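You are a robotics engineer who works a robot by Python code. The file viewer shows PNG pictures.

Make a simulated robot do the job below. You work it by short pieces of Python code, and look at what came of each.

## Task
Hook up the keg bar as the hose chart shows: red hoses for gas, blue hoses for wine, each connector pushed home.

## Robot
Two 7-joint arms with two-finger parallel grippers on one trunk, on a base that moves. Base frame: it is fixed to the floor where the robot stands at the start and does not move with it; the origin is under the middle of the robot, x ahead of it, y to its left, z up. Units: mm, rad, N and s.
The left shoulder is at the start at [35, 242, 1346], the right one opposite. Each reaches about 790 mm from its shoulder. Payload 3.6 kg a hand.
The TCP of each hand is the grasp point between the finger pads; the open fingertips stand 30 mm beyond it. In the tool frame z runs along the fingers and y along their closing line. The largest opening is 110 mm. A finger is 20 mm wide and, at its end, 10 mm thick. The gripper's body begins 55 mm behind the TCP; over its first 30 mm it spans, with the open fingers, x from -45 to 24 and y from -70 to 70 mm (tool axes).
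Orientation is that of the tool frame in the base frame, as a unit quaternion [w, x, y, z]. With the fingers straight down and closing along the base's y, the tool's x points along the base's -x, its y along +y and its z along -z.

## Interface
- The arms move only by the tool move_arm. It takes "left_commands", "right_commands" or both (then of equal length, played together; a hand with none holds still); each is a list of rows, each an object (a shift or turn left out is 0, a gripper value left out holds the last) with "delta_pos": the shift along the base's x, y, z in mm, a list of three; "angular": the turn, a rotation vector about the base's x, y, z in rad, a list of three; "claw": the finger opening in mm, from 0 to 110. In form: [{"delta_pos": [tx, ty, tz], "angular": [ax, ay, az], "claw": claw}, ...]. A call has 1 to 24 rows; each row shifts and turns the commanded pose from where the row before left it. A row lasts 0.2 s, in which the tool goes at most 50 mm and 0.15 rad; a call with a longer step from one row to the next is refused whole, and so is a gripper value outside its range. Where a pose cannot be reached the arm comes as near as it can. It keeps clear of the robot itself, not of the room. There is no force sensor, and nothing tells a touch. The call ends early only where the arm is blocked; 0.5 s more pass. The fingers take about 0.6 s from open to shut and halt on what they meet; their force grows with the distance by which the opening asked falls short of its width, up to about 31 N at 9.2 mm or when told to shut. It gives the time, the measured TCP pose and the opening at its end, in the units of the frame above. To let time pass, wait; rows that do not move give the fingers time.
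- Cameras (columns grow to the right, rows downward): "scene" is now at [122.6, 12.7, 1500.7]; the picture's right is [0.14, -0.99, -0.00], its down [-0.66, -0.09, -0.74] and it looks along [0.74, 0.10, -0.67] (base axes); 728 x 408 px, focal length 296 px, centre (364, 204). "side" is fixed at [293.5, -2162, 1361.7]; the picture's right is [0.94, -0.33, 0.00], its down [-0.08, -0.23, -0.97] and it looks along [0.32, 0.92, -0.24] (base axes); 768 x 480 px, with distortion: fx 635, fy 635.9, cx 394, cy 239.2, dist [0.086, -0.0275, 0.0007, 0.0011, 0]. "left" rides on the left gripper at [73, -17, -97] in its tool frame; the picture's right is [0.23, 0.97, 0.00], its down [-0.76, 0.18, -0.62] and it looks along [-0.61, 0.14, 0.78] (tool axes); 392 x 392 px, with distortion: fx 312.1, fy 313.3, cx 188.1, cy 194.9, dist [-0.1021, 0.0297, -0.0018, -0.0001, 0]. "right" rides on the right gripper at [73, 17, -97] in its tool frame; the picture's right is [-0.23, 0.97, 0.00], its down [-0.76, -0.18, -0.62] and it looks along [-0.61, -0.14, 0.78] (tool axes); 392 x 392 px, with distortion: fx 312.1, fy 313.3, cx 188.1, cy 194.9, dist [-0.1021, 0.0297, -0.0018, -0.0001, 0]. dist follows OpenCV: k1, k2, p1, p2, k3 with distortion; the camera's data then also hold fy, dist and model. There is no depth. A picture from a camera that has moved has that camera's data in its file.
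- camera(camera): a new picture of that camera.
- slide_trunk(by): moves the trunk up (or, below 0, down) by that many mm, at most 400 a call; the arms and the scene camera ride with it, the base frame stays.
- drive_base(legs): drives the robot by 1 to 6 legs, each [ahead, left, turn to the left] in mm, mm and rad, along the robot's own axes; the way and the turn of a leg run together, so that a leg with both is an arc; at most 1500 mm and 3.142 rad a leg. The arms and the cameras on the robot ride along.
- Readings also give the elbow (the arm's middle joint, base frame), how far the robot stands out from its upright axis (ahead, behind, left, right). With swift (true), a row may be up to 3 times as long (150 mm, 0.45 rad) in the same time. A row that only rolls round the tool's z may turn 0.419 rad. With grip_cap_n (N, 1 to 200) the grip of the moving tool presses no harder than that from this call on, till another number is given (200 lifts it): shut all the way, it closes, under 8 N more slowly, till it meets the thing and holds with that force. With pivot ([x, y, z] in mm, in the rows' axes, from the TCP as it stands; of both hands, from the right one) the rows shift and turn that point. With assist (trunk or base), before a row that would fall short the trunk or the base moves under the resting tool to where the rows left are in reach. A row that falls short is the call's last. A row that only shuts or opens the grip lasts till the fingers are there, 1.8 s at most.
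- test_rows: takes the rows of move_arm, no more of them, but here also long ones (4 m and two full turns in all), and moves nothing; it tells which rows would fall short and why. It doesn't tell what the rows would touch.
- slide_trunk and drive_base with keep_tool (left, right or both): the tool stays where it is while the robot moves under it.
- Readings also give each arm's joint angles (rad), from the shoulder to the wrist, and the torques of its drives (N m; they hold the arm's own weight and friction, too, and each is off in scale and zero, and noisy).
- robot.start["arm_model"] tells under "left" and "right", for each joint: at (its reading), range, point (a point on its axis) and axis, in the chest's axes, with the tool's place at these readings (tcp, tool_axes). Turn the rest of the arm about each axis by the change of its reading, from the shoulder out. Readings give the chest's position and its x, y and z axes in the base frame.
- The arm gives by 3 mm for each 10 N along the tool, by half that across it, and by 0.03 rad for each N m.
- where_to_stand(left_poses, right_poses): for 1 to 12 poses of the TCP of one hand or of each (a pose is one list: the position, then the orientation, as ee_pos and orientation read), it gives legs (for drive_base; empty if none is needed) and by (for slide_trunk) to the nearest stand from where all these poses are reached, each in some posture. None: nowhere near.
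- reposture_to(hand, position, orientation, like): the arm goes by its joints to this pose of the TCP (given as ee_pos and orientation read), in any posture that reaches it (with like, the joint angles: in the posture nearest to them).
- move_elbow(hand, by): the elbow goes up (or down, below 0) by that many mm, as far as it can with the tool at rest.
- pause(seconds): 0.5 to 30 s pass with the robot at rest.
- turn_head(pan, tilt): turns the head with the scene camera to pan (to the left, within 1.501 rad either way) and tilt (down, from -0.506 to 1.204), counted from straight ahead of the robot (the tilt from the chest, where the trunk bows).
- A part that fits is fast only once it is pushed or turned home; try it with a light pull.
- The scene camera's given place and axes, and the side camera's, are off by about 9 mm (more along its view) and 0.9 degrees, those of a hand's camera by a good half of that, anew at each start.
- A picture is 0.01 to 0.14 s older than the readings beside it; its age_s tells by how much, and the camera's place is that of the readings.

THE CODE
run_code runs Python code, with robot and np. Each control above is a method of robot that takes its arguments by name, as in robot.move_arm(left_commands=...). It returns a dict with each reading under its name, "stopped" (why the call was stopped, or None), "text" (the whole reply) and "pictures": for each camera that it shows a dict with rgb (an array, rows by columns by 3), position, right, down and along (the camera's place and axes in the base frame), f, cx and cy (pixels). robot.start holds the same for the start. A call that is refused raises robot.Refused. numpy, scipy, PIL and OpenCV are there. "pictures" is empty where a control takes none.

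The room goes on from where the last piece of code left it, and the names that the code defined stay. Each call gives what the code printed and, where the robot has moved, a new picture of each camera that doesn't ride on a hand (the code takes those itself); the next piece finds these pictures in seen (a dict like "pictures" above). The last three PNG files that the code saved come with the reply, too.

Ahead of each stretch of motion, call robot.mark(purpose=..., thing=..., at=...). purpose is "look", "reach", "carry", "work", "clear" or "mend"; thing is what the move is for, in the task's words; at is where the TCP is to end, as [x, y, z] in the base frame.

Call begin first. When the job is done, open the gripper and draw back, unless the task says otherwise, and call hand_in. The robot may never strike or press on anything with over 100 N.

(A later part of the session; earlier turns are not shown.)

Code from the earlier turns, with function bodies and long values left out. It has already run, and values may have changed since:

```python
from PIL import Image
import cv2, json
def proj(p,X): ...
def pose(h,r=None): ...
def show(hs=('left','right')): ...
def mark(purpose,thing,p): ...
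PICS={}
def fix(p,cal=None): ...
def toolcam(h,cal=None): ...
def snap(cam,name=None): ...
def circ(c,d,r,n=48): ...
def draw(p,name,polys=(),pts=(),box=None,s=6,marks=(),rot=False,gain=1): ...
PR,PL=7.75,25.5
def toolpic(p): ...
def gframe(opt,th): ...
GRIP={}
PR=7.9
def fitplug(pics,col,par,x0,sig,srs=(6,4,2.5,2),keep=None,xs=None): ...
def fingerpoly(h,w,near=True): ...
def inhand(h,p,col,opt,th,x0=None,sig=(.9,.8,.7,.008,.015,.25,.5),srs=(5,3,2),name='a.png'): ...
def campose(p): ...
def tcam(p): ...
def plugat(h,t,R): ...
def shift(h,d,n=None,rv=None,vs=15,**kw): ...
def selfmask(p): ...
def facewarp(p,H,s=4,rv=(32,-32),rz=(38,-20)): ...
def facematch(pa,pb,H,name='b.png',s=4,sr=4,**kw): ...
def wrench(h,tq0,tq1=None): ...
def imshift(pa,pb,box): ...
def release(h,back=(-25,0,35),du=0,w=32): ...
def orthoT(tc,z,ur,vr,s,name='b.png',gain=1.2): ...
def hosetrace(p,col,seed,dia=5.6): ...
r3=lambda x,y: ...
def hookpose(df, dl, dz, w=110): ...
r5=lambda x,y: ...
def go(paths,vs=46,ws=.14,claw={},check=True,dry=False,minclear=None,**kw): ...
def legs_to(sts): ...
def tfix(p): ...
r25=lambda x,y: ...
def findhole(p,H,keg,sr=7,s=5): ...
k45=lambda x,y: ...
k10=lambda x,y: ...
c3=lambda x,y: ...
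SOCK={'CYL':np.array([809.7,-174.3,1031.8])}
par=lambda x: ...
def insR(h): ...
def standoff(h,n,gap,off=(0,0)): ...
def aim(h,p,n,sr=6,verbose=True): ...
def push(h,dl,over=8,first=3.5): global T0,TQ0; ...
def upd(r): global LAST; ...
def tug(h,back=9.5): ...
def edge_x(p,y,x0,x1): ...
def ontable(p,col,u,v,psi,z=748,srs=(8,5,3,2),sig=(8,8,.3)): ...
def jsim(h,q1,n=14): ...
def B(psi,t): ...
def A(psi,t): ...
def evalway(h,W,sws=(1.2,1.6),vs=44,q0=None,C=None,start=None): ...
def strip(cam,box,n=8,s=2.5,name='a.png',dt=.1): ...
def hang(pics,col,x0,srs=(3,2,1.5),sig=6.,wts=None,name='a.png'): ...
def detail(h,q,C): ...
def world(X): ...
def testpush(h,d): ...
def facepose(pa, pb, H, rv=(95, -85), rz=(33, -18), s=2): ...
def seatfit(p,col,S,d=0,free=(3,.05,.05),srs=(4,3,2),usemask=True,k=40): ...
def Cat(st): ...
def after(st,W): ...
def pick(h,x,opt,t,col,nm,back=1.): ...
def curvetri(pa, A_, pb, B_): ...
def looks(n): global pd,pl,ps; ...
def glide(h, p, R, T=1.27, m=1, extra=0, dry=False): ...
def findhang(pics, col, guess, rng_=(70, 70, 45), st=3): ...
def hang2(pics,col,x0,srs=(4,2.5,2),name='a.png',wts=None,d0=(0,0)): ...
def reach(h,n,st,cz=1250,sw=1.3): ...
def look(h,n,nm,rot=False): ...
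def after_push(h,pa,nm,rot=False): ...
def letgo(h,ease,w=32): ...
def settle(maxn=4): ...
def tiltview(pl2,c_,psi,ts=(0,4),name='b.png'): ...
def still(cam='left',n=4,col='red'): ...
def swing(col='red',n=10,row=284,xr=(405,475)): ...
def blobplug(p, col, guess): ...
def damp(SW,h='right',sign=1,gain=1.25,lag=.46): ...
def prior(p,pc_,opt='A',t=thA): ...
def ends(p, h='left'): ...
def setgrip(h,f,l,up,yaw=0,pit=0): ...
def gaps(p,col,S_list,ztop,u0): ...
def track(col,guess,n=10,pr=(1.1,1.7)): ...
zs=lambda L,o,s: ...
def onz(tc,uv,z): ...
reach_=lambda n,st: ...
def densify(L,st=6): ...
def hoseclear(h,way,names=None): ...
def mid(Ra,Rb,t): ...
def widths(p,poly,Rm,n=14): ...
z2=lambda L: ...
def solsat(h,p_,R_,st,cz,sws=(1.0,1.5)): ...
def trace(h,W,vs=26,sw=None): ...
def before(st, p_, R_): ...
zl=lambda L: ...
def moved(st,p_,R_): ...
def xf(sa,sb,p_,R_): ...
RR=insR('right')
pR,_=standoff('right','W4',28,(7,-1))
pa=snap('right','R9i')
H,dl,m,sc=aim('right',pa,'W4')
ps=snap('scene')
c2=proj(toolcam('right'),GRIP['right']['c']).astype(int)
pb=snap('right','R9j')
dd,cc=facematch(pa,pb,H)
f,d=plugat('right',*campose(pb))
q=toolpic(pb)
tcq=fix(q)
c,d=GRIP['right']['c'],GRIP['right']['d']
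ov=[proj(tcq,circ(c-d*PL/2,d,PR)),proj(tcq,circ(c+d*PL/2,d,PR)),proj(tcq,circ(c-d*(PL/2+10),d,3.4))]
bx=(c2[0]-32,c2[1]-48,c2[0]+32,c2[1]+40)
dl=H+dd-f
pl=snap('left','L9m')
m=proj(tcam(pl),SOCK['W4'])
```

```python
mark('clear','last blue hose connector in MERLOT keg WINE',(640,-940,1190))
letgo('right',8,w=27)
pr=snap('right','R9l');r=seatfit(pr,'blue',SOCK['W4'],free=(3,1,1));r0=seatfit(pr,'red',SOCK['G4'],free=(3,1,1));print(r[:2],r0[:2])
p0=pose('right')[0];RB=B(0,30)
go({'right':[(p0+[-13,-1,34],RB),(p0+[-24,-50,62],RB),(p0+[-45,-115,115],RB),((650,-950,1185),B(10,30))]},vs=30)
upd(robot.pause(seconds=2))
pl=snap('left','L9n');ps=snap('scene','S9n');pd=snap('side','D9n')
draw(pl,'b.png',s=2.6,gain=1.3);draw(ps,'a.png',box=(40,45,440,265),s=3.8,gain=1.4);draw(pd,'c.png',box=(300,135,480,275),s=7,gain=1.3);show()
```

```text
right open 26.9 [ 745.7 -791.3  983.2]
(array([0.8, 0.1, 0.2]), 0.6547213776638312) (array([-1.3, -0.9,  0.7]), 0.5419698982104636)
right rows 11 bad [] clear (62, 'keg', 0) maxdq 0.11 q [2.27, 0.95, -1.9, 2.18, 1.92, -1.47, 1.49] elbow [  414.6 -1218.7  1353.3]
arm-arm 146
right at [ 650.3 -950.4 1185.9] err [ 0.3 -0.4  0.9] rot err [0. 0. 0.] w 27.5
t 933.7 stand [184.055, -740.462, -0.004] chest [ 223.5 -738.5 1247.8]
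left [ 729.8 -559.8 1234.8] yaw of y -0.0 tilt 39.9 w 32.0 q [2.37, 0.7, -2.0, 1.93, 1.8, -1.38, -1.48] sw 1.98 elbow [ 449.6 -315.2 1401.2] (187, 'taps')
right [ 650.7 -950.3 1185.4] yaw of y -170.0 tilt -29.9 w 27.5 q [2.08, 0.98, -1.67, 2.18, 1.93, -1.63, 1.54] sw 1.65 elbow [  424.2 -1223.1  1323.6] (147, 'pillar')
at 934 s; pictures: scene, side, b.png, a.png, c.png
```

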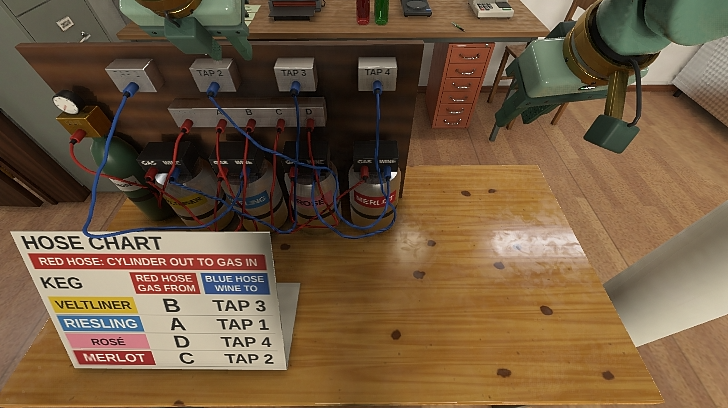

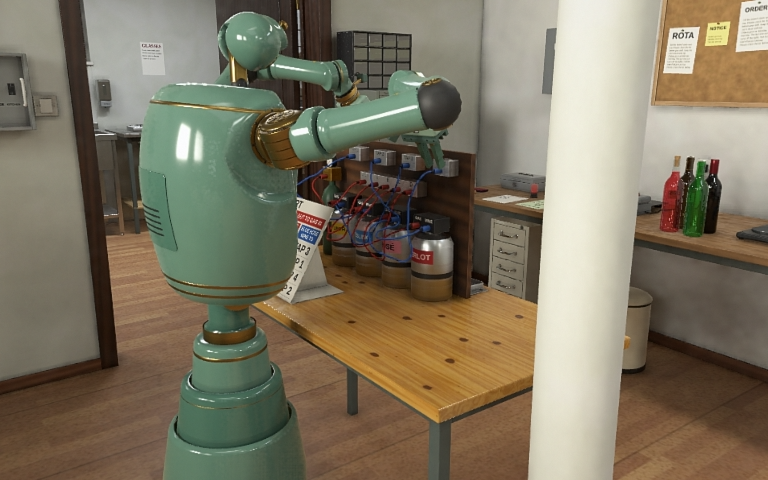

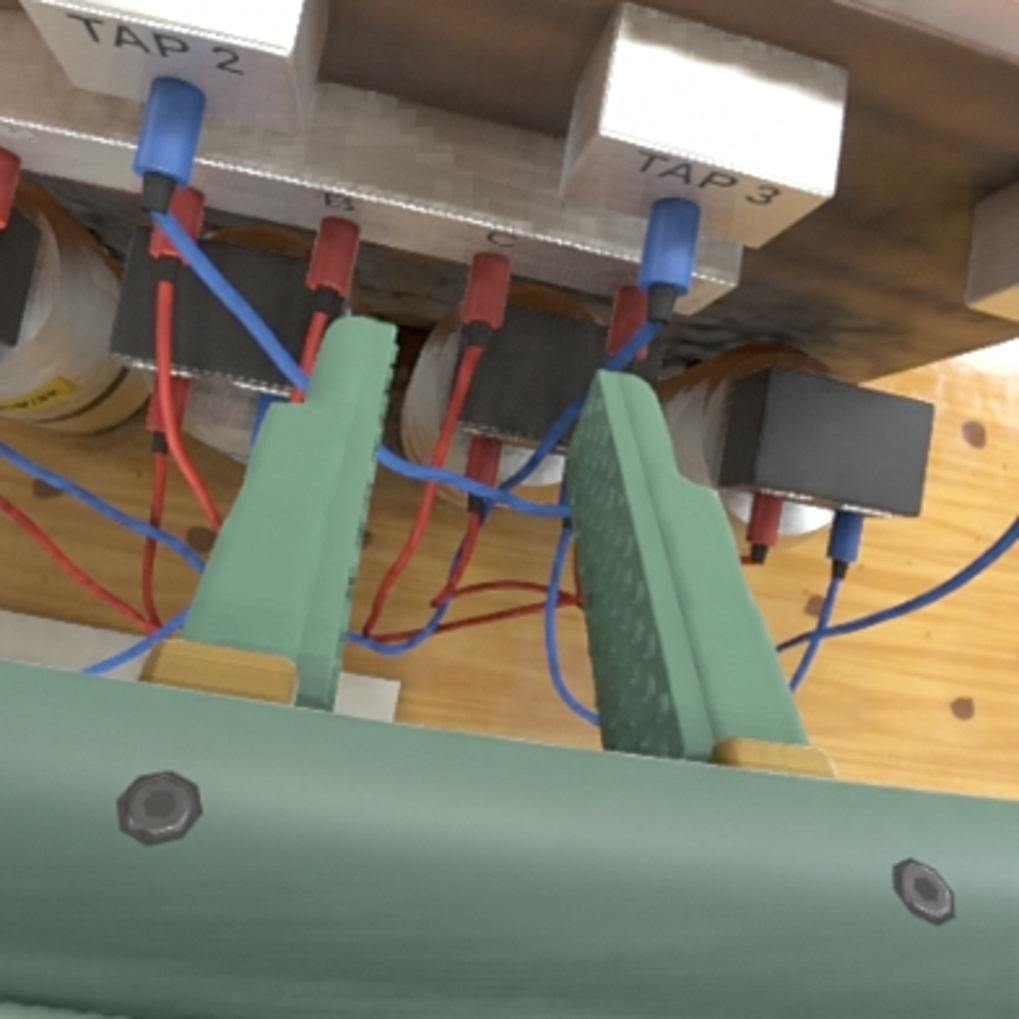

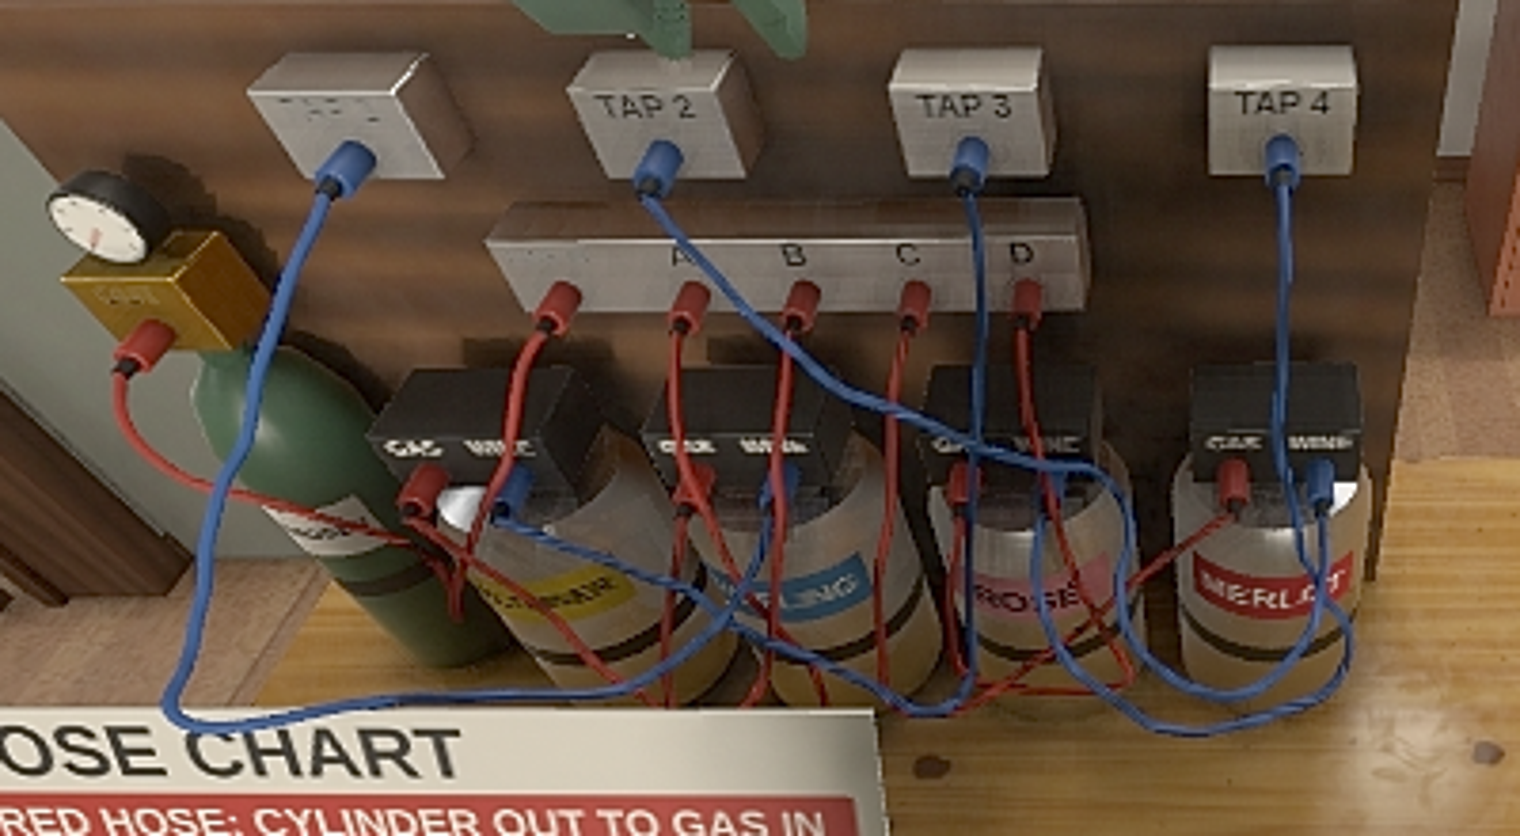

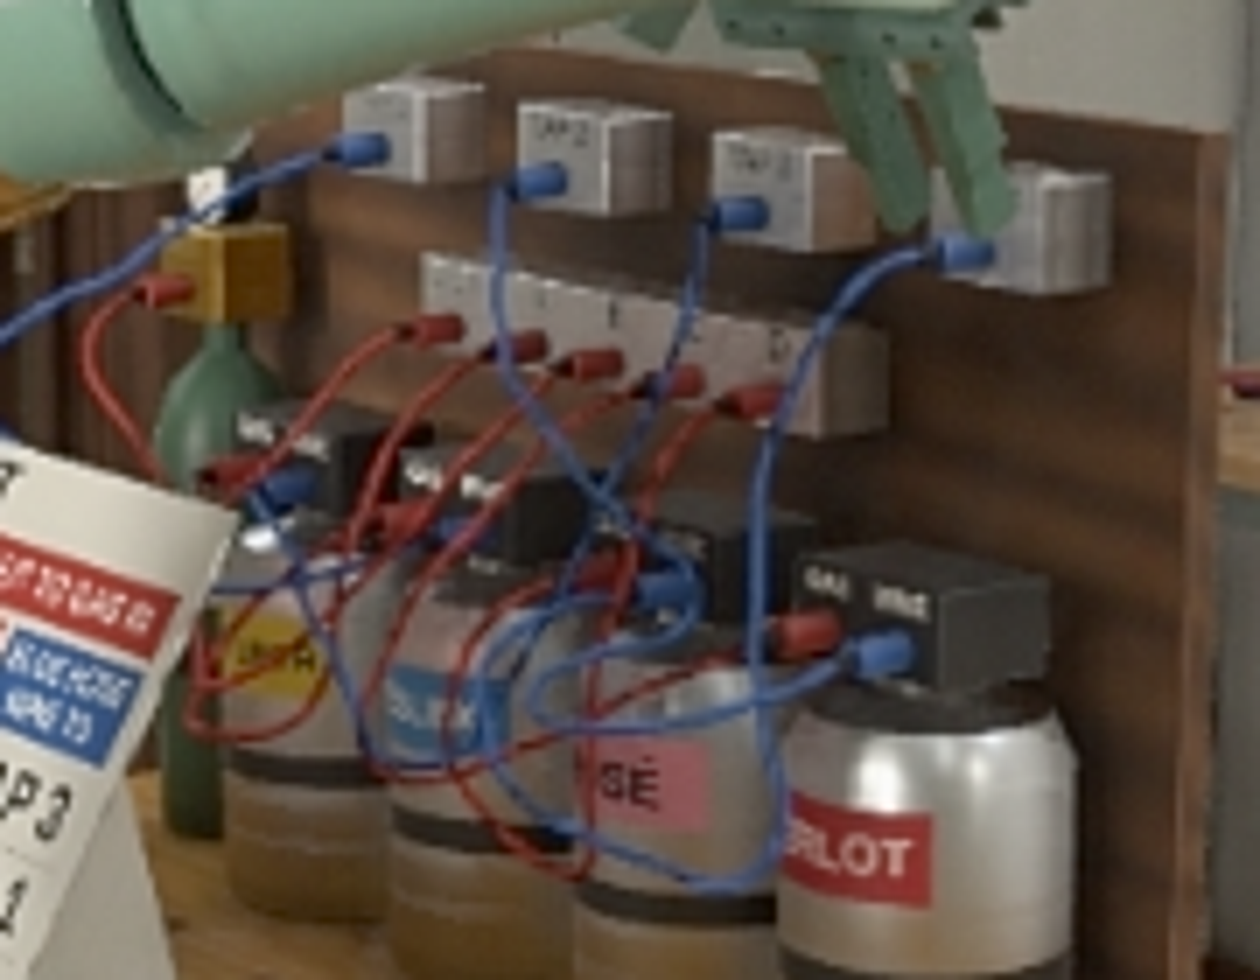

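```python
print(list(SOCK))
colof=lambda n:'blue' if n[0] in 'TW' else 'red'
ims=[]
for n in ['T2','T3','B','C','G3','G4','W4']:
    r=seatfit(pl,colof(n),SOCK[n],free=(3,2,.05),srs=(3,2,1.5),k=22 if n[0] in 'BCGW' else 30);print('left cam',n,r[0].round(1),round(r[1],2));ims.append(cv2.resize(r[2],(380,380)))
pr=snap('right','R9n');draw(pr,'b.png',s=2.5,rot=True,gain=1.3)
Image.fromarray(np.vstack([np.hstack(ims[:4]),np.hstack(ims[4:]+[ims[0]*0])])).save('a.png')
ims=[]
for n in SOCK:
    out=[]
    for pic in(ps,pd):
        try:
            r=seatfit(pic,colof(n),SOCK[n],free=(3,.05,.05),srs=(2,1.5,1),k=12);out.append((round(r[0][0],1),round(r[1],2)))
            if pic is ps: ims.append(cv2.resize(r[2],(240,240)))
        except Exception as e: out.append(None)
    print(n,out)
Image.fromarray(np.vstack([np.hstack(ims[i:i+6]) for i in(0,6,12)])).save('c.png')
```

```text
['CYL', 'T1', 'G1', 'W1', 'T2', 'G2', 'W2', 'T3', 'G3', 'W3', 'T4', 'G4', 'W4', 'IN', 'A', 'B', 'C', 'D']
left cam T2 [ 0.2 -1.2 -0. ] 0.3
left cam T3 [ 1.1 -1.4 -0. ] 0.37
left cam B [ 0.1 -0.1 -0. ] 0.13
left cam C [ 0.  -1.4 -0. ] 0.45
left cam G3 [ 0.5 -0.9 -0. ] 0.42
left cam G4 [ 0.8 -0.1 -0. ] 0.15
left cam W4 [ 0.1 -0.4  0. ] 0.11
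CYL [(np.float64(-1.3), 0.35), (np.float64(-2.9), 0.17)]
T1 [(np.float64(-1.7), 0.29), (np.float64(-0.7), 0.24)]
G1 [(np.float64(-0.2), 0.3), (np.float64(0.1), 0.18)]
W1 [(np.float64(0.5), 0.25), (np.float64(-0.5), 0.2)]
T2 [(np.float64(-2.0), 0.22), (np.float64(-2.2), 0.35)]
G2 [(np.float64(0.8), 0.18), (np.float64(-1.3), 0.34)]
W2 [(np.float64(1.2), 0.41), (np.float64(1.4), 0.4)]
T3 [(np.float64(-1.1), 0.25), (np.float64(-3.8), 0.28)]
G3 [(np.float64(3.6), 0.38), (np.float64(2.2), 0.22)]
W3 [(np.float64(2.8), 0.41), (np.float64(4.0), 0.31)]
T4 [(np.float64(-2.4), 0.26), (np.float64(-4.1), 0.17)]
G4 [(np.float64(3.6), 0.25), (np.float64(0.9), 0.22)]
W4 [(np.float64(2.4), 0.43), (np.float64(2.8), 0.23)]
IN [(np.float64(-2.2), 0.28), (np.float64(-2.9), 0.41)]
A [(np.float64(-2.0), 0.36), (np.float64(-4.7), 0.42)]
B [(np.float64(-2.6), 0.46), (np.float64(-1.8), 0.5)]
C [(np.float64(-2.8), 0.21), (np.float64(-3.4), 0.29)]
D [(np.float64(-1.9), 0.19), (np.float64(1.6), 0.28)]
at 934 s; pictures: b.png, a.png, c.png
```

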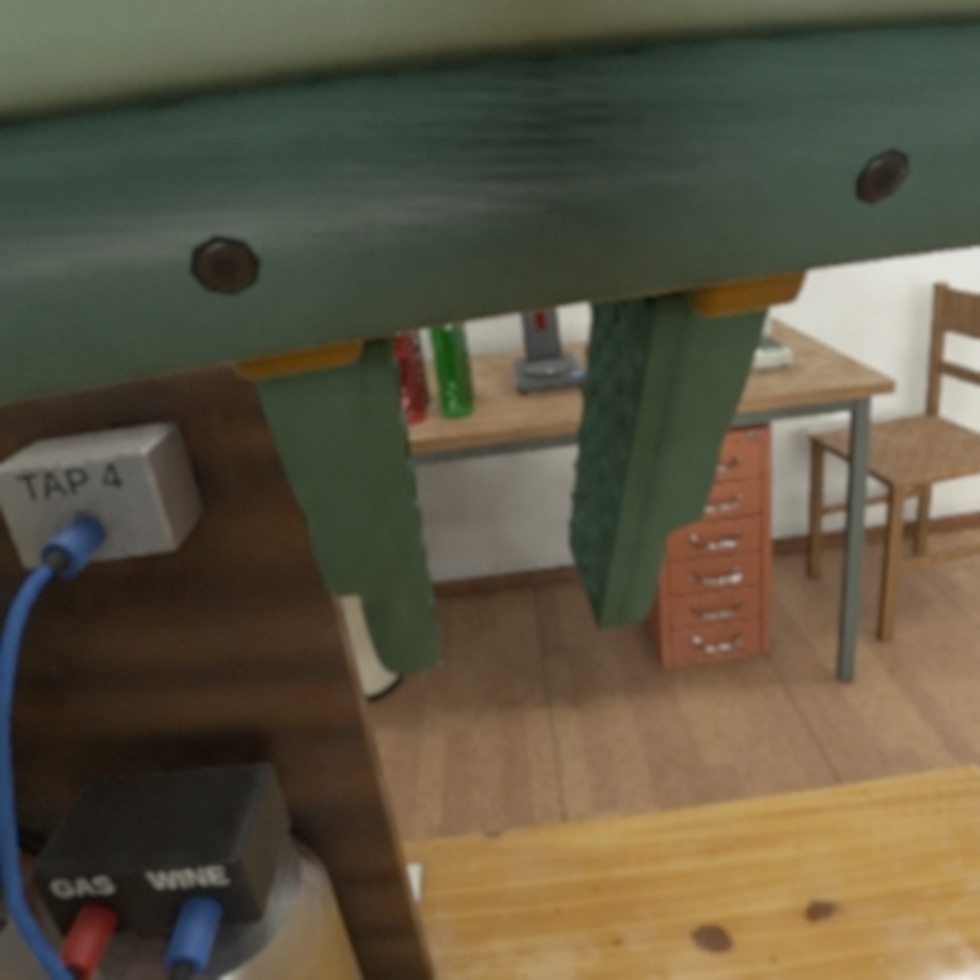

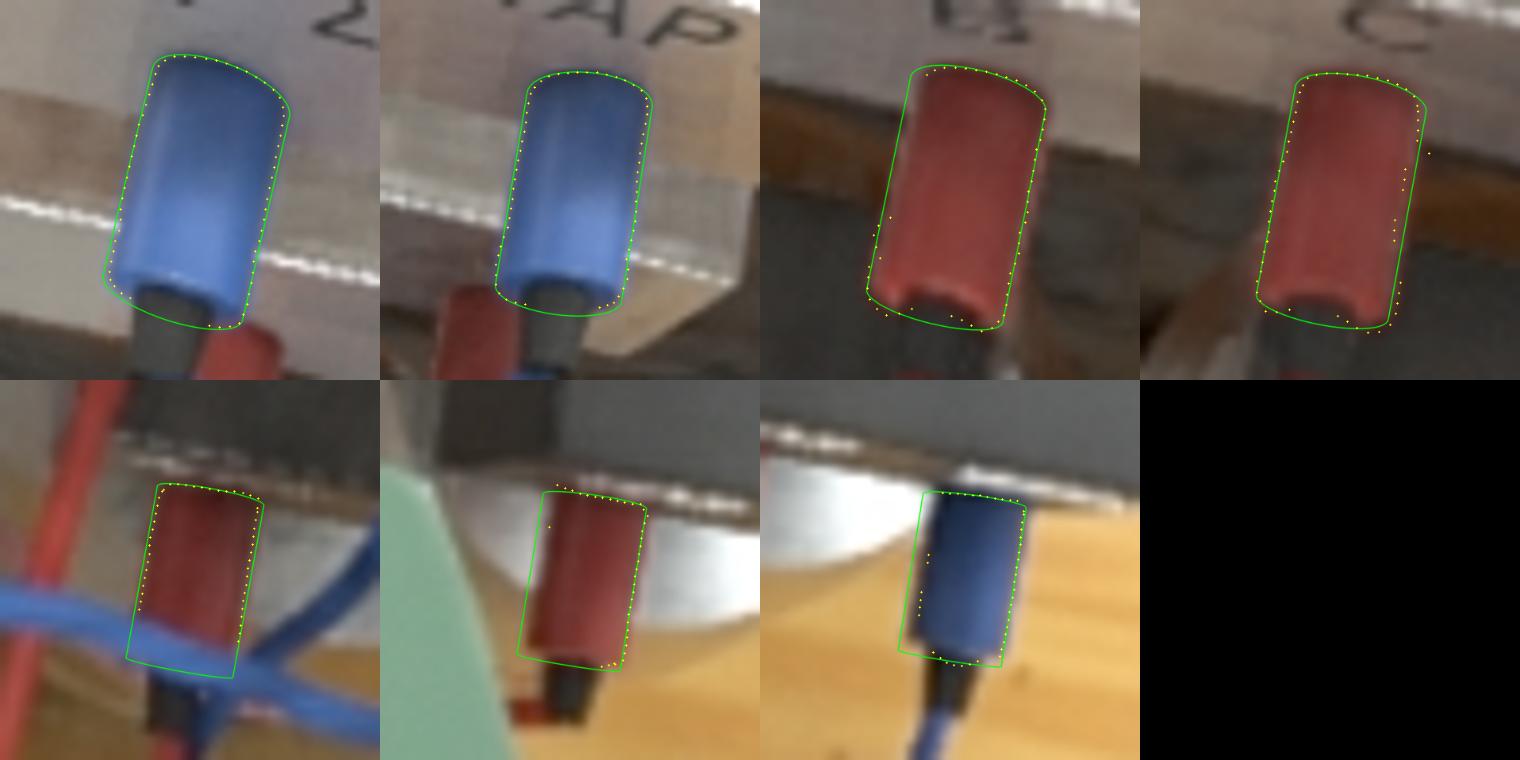

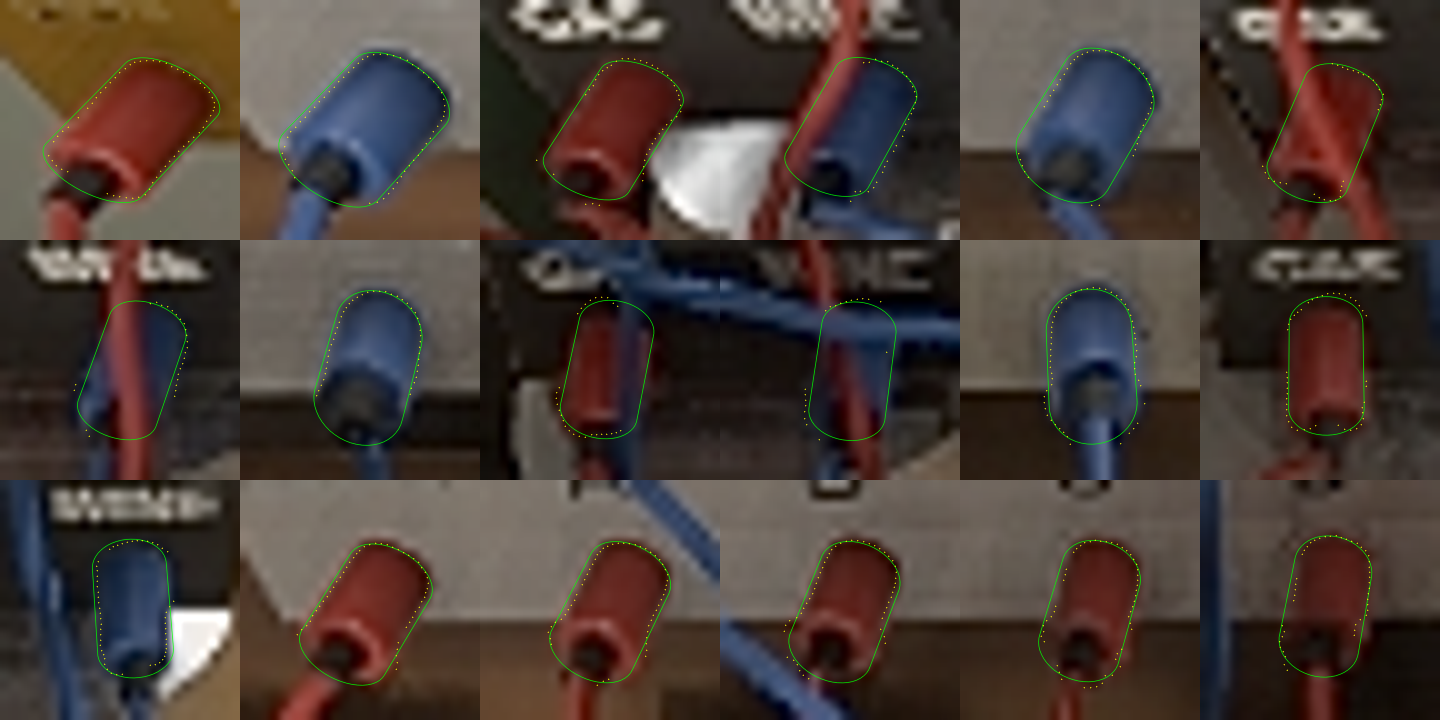

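```python
ims=[]
for k,ns in [('L8o',['CYL','T1','IN','A','B','G1','W2']),('L9j',['IN','C','D','W2']),('L9h',['IN','C','D'])]:
    for n in ns:
        r=seatfit(PICS[k],colof(n),SOCK[n],free=(3,2,.05),srs=(3,2,1.5),k=28);print(k,n,r[0].round(1),round(r[1],2));ims.append(cv2.resize(r[2],(220,220)))
Image.fromarray(np.vstack([np.hstack(ims[:7]),np.hstack(ims[7:14])])).save('a.png')
for n in['T4','W4','G4']:
    r=seatfit(pr,colof(n),SOCK[n],free=(3,.05,.05),srs=(3,2,1.5),k=22);print('right cam',n,r[0].round(1),round(r[1],2))
now=[snap('side') for i in range(4)];Im=np.mean([q['rgb'] for q in now],0)
old=np.mean([PICS[k]['rgb'] for k in('D7','D7a','D7e')],0)
m=proj(tfix(now[0]),SOCK['T4']-[13,0,0]).astype(int);bx=(m[0]-16,m[1]-8,m[0]+16,m[1]+10)
Image.fromarray(np.vstack([draw({'rgb':x_},None,box=bx,s=24,gain=1.2) for x_ in(PICS['D7e']['rgb'],Im)])).save('b.png')
bl=lambda I:(I[...,2]-I[...,0])/(I.sum(2)+10)
for nm,I in(('before',np.asarray(PICS['D7e']['rgb'],float)),('now',Im)):
    w=np.clip(bl(I)[m[1]-2:m[1]+4,m[0]-5:m[0]+8],0,None);print(nm,(w.sum(0)).round(2).tolist())
```

```text
L8o CYL [-0.4  0.5 -0. ] 0.33
L8o T1 [-0.2 -0.2 -0. ] 0.5
L8o IN [ 0.8  1.2 -0. ] 0.51
L8o A [ 0.2 -0.5 -0. ] 0.36
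L8o B [ 0.6 -1.5  0. ] 0.21
L8o G1 [ 0.4 -0.2 -0. ] 0.29
L8o W2 [ 0.2  0.1 -0. ] 0.15
L9j IN [-0.9  0.6  0. ] 0.58
L9j C [-0.3 -1.8  0. ] 0.41
L9j D [ 0.2 -1.5  0. ] 0.17
L9j W2 [-0.5 -0.9 -0. ] 0.22
L9h IN [-0.6  0.2  0. ] 0.35
L9h C [-0.1 -2.   0. ] 0.4
L9h D [ 0.3 -1.5  0. ] 0.4
right cam T4 [-1.2 -0.  -0. ] 0.5
right cam W4 [1.9 0.  0. ] 0.56
right cam G4 [ 2. -0. -0.] 0.43
before [0.29, 0.23, 0.51, 1.06, 0.89, 1.09, 1.13, 1.11, 1.12, 1.05, 0.63, 0.1, 0.0]
now [0.48, 0.35, 0.57, 1.19, 0.92, 1.11, 1.12, 1.09, 1.03, 0.96, 0.74, 0.26, 0.08]
at 934 s; pictures: a.png, b.png
```

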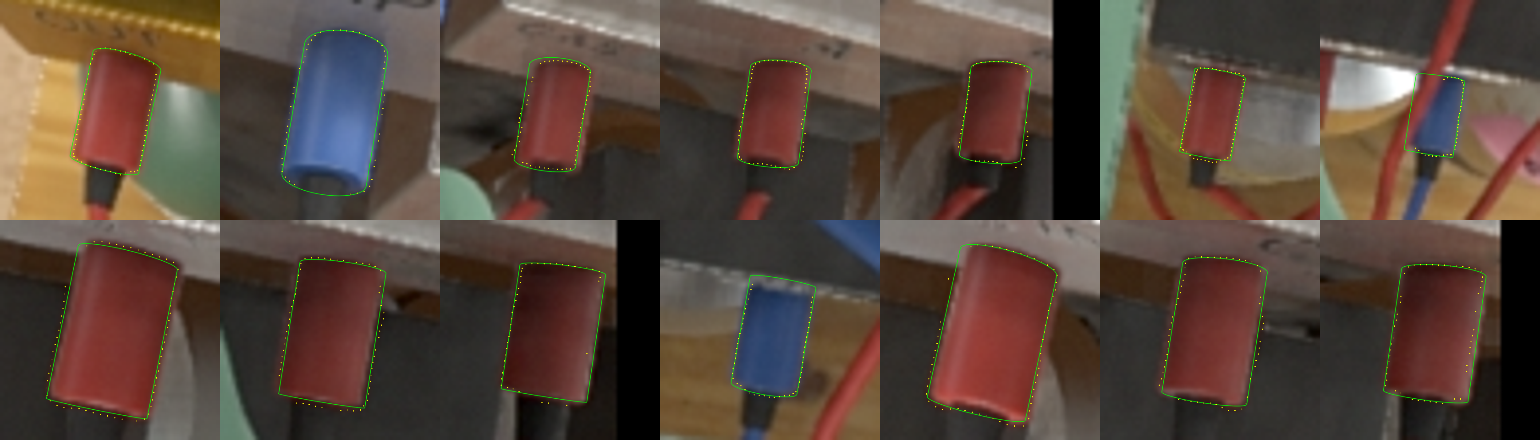

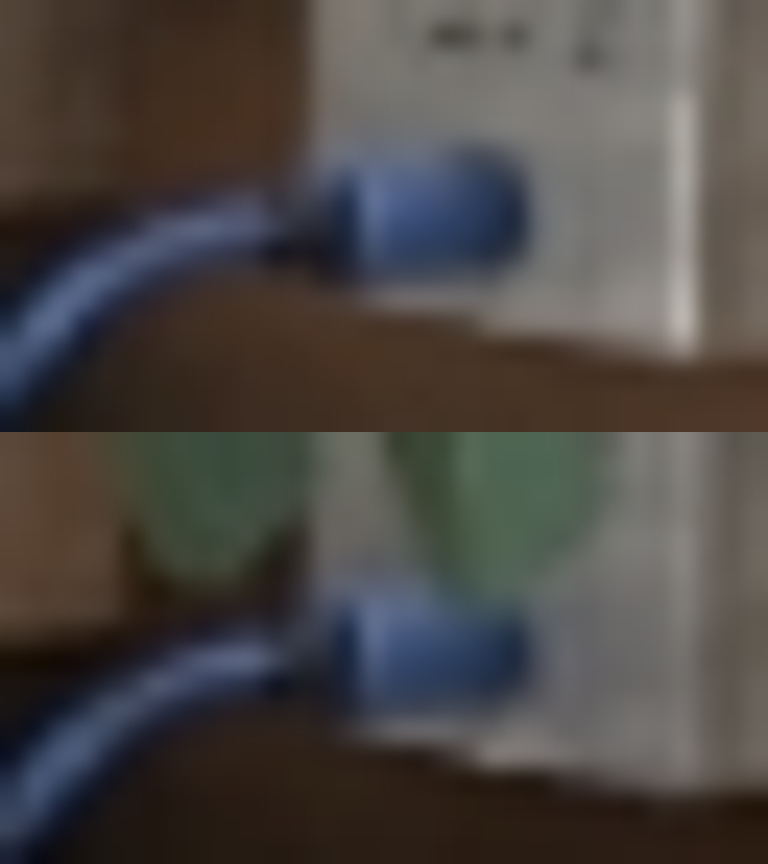

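```python
W={'left':[((645,-615,1255),A(-18,60))],'right':[((615,-965,1200),B(10,30))]}
mark('clear','keg bar (hands away)',(645,-615,1255))
go(W,vs=35,claw={'left':70,'right':70})
upd(robot.pause(seconds=3))
pl=snap('left','L9z');draw(pl,'b.png',s=2.6,gain=1.3);ims=[]
for n in['T3','T4','C','D','G4','W4']:
    try:
        r=seatfit(pl,colof(n),SOCK[n],free=(3,2,.05),srs=(3,2,1.5),k=24);print(n,r[0].round(1),round(r[1],2));ims.append(cv2.resize(r[2],(300,300)))
    except Exception as e: print(n,e)
Image.fromarray(np.hstack(ims)).save('a.png');ps=snap('scene');draw(ps,'c.png',box=(0,40,440,380),s=3.3,gain=1.3);show()
```

```text
left rows 5 bad [] clear (186, 'taps', 0) maxdq 0.13 q [2.44, 0.82, -1.97, 2.4, 1.32, -1.24, -1.26] elbow [ 419.6 -287.5 1399.8]
right rows 5 bad [] clear (147, 'pillar', 0) maxdq 0.04 q [2.21, 1.06, -1.73, 2.28, 2.01, -1.65, 1.56] elbow [  394.6 -1239.7  1332.8]
arm-arm 235
left at [ 643.2 -615.9 1254.3] err [-1.8 -0.9 -0.7] rot err [-0.   0.   0.6] w 69.8
right at [ 614.2 -965.7 1199.5] err [-0.8 -0.7 -0.5] rot err [ 0.  -0.3 -0.1] w 70.4
T3 [ 0.4 -1.1 -0. ] 0.34
T4 [ 0.2 -1.1  0. ] 0.25
C [0. 0. 0.] nan
D [-0.2 -0.1 -0. ] 0.38
G4 [ 2.9 -0.6  0. ] 0.49
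W4 [ 2.4 -2.3  0. ] 0.16
t 938.3 stand [184.055, -740.462, -0.004] chest [ 223.5 -738.5 1247.8]
left [ 643.3 -615.7 1254.4] yaw of y -17.4 tilt 60.0 w 69.8 q [2.38, 0.83, -1.9, 2.4, 1.34, -1.31, -1.25] sw 1.94 elbow [ 427.2 -283.1 1393.3] (242, 'chart')
right [ 614.1 -965.6 1199.4] yaw of y -170.0 tilt -30.3 w 70.4 q [2.14, 1.07, -1.66, 2.29, 2.01, -1.69, 1.58] sw 1.61 elbow [  395.5 -1238.4  1325.7] (152, 'pillar')
at 938 s; pictures: scene, side, b.png, a.png, c.png
```

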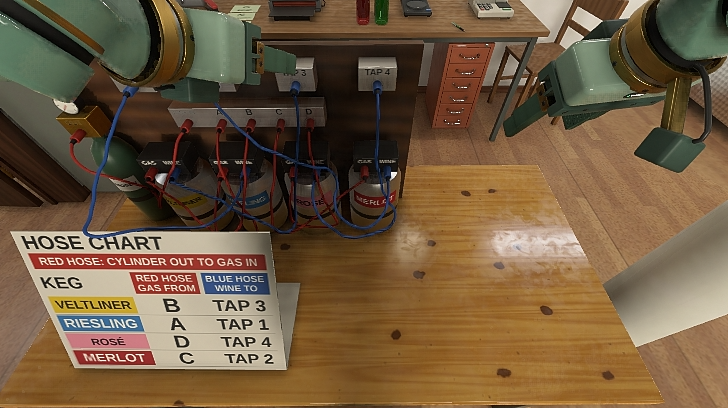

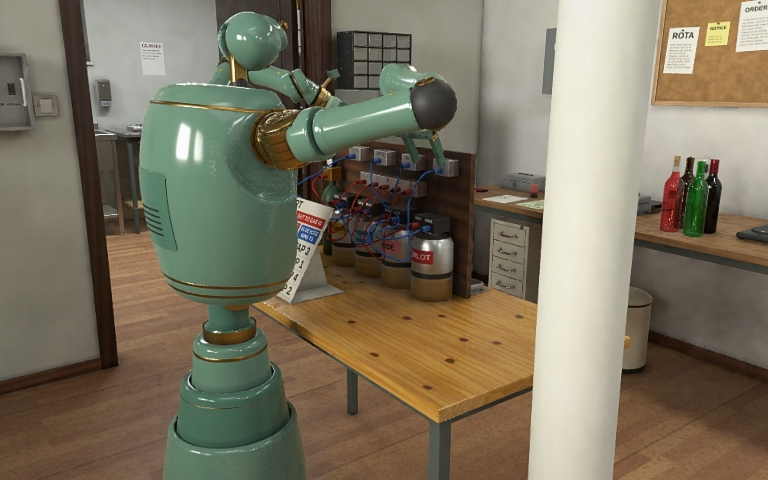

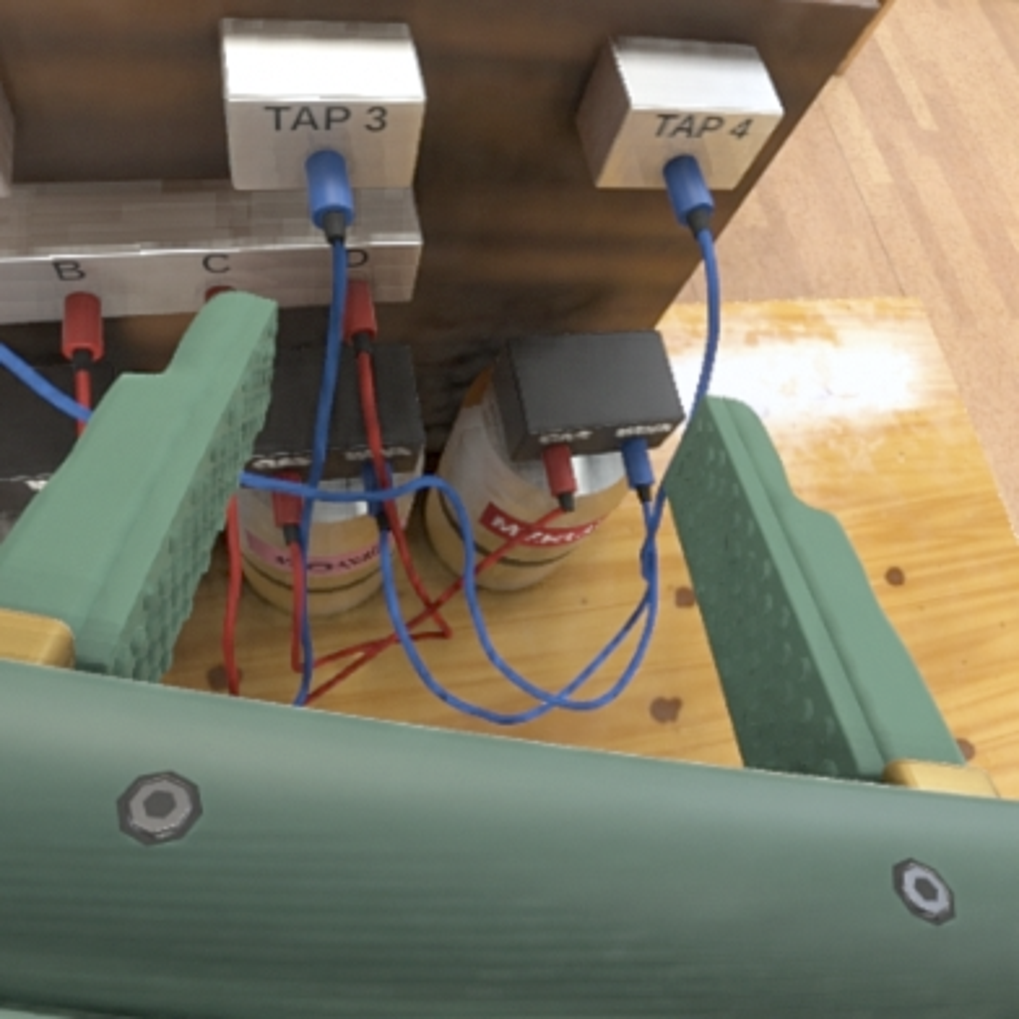

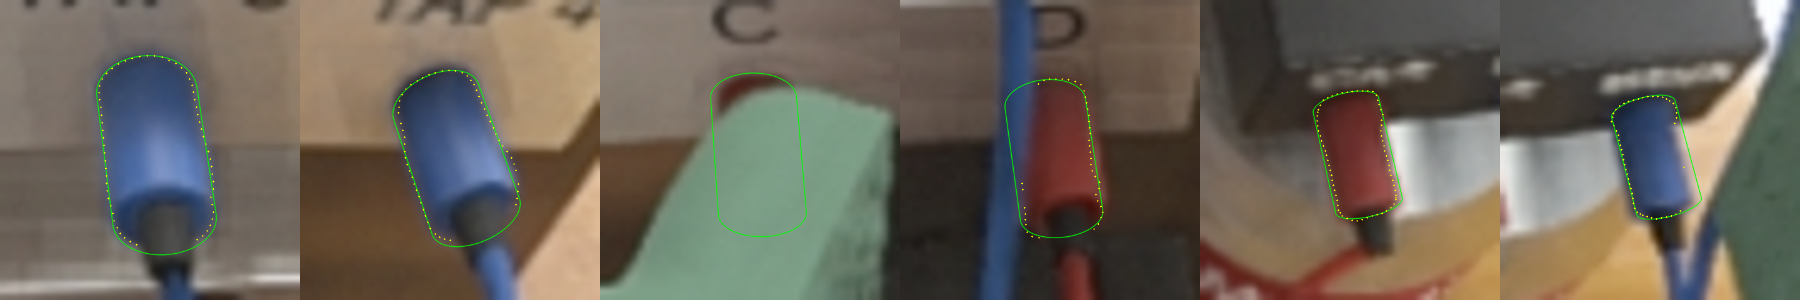

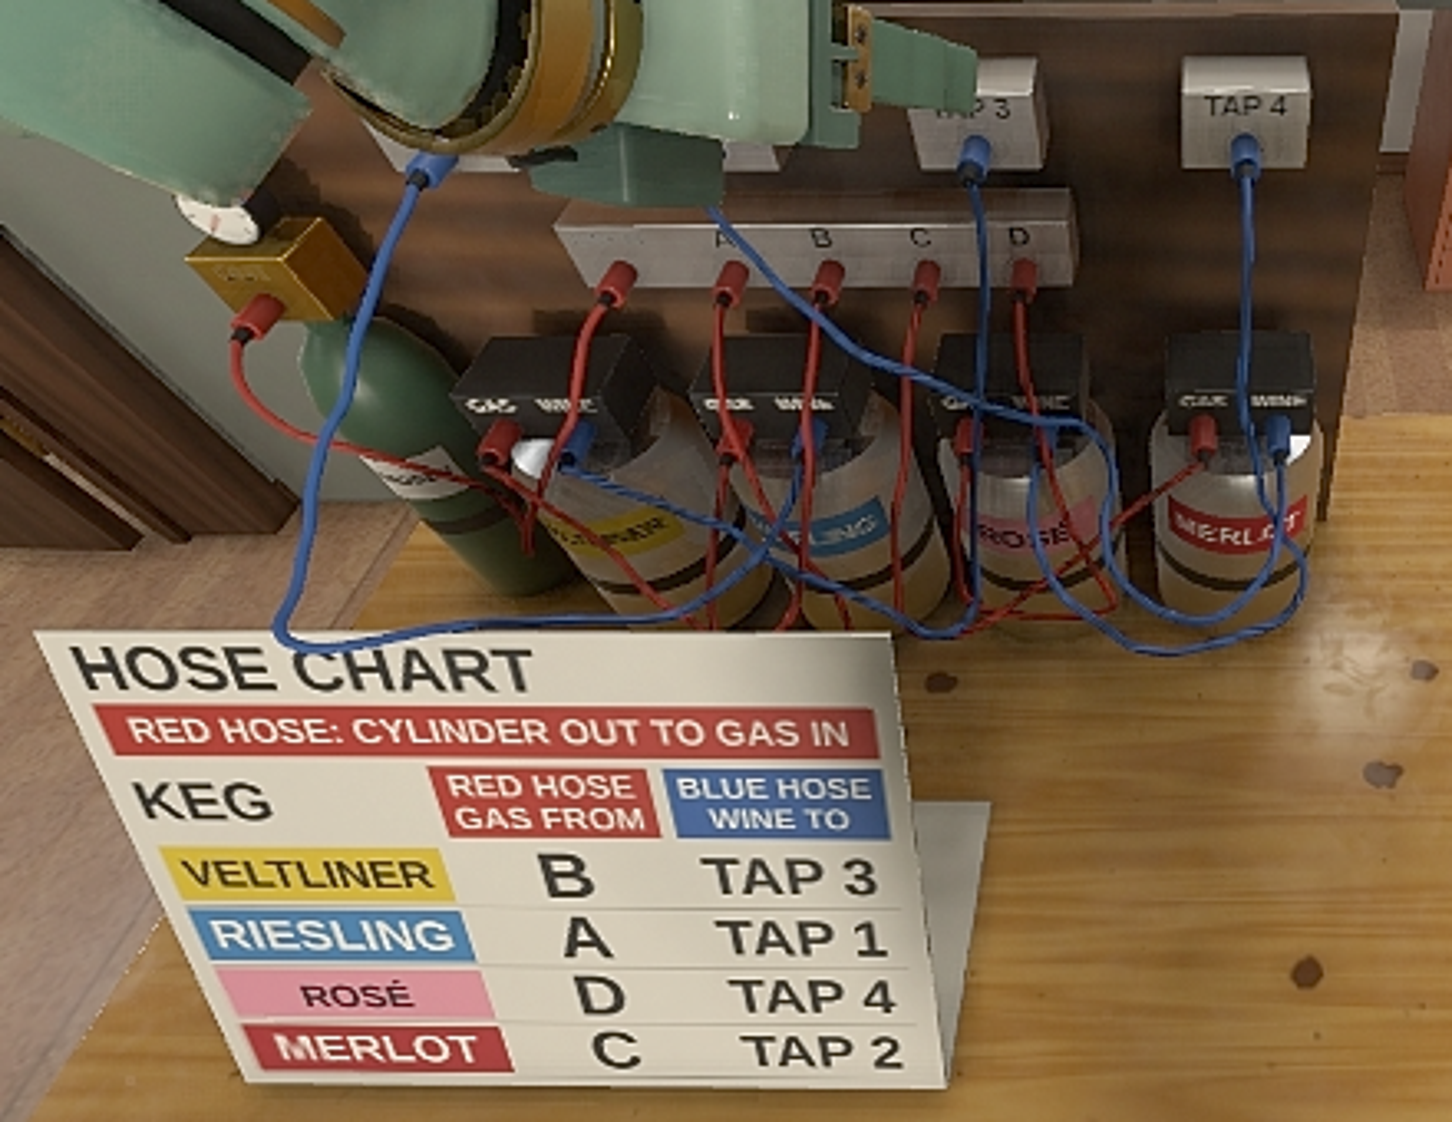

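Request:
hand_in()

```text
Handed in.
```

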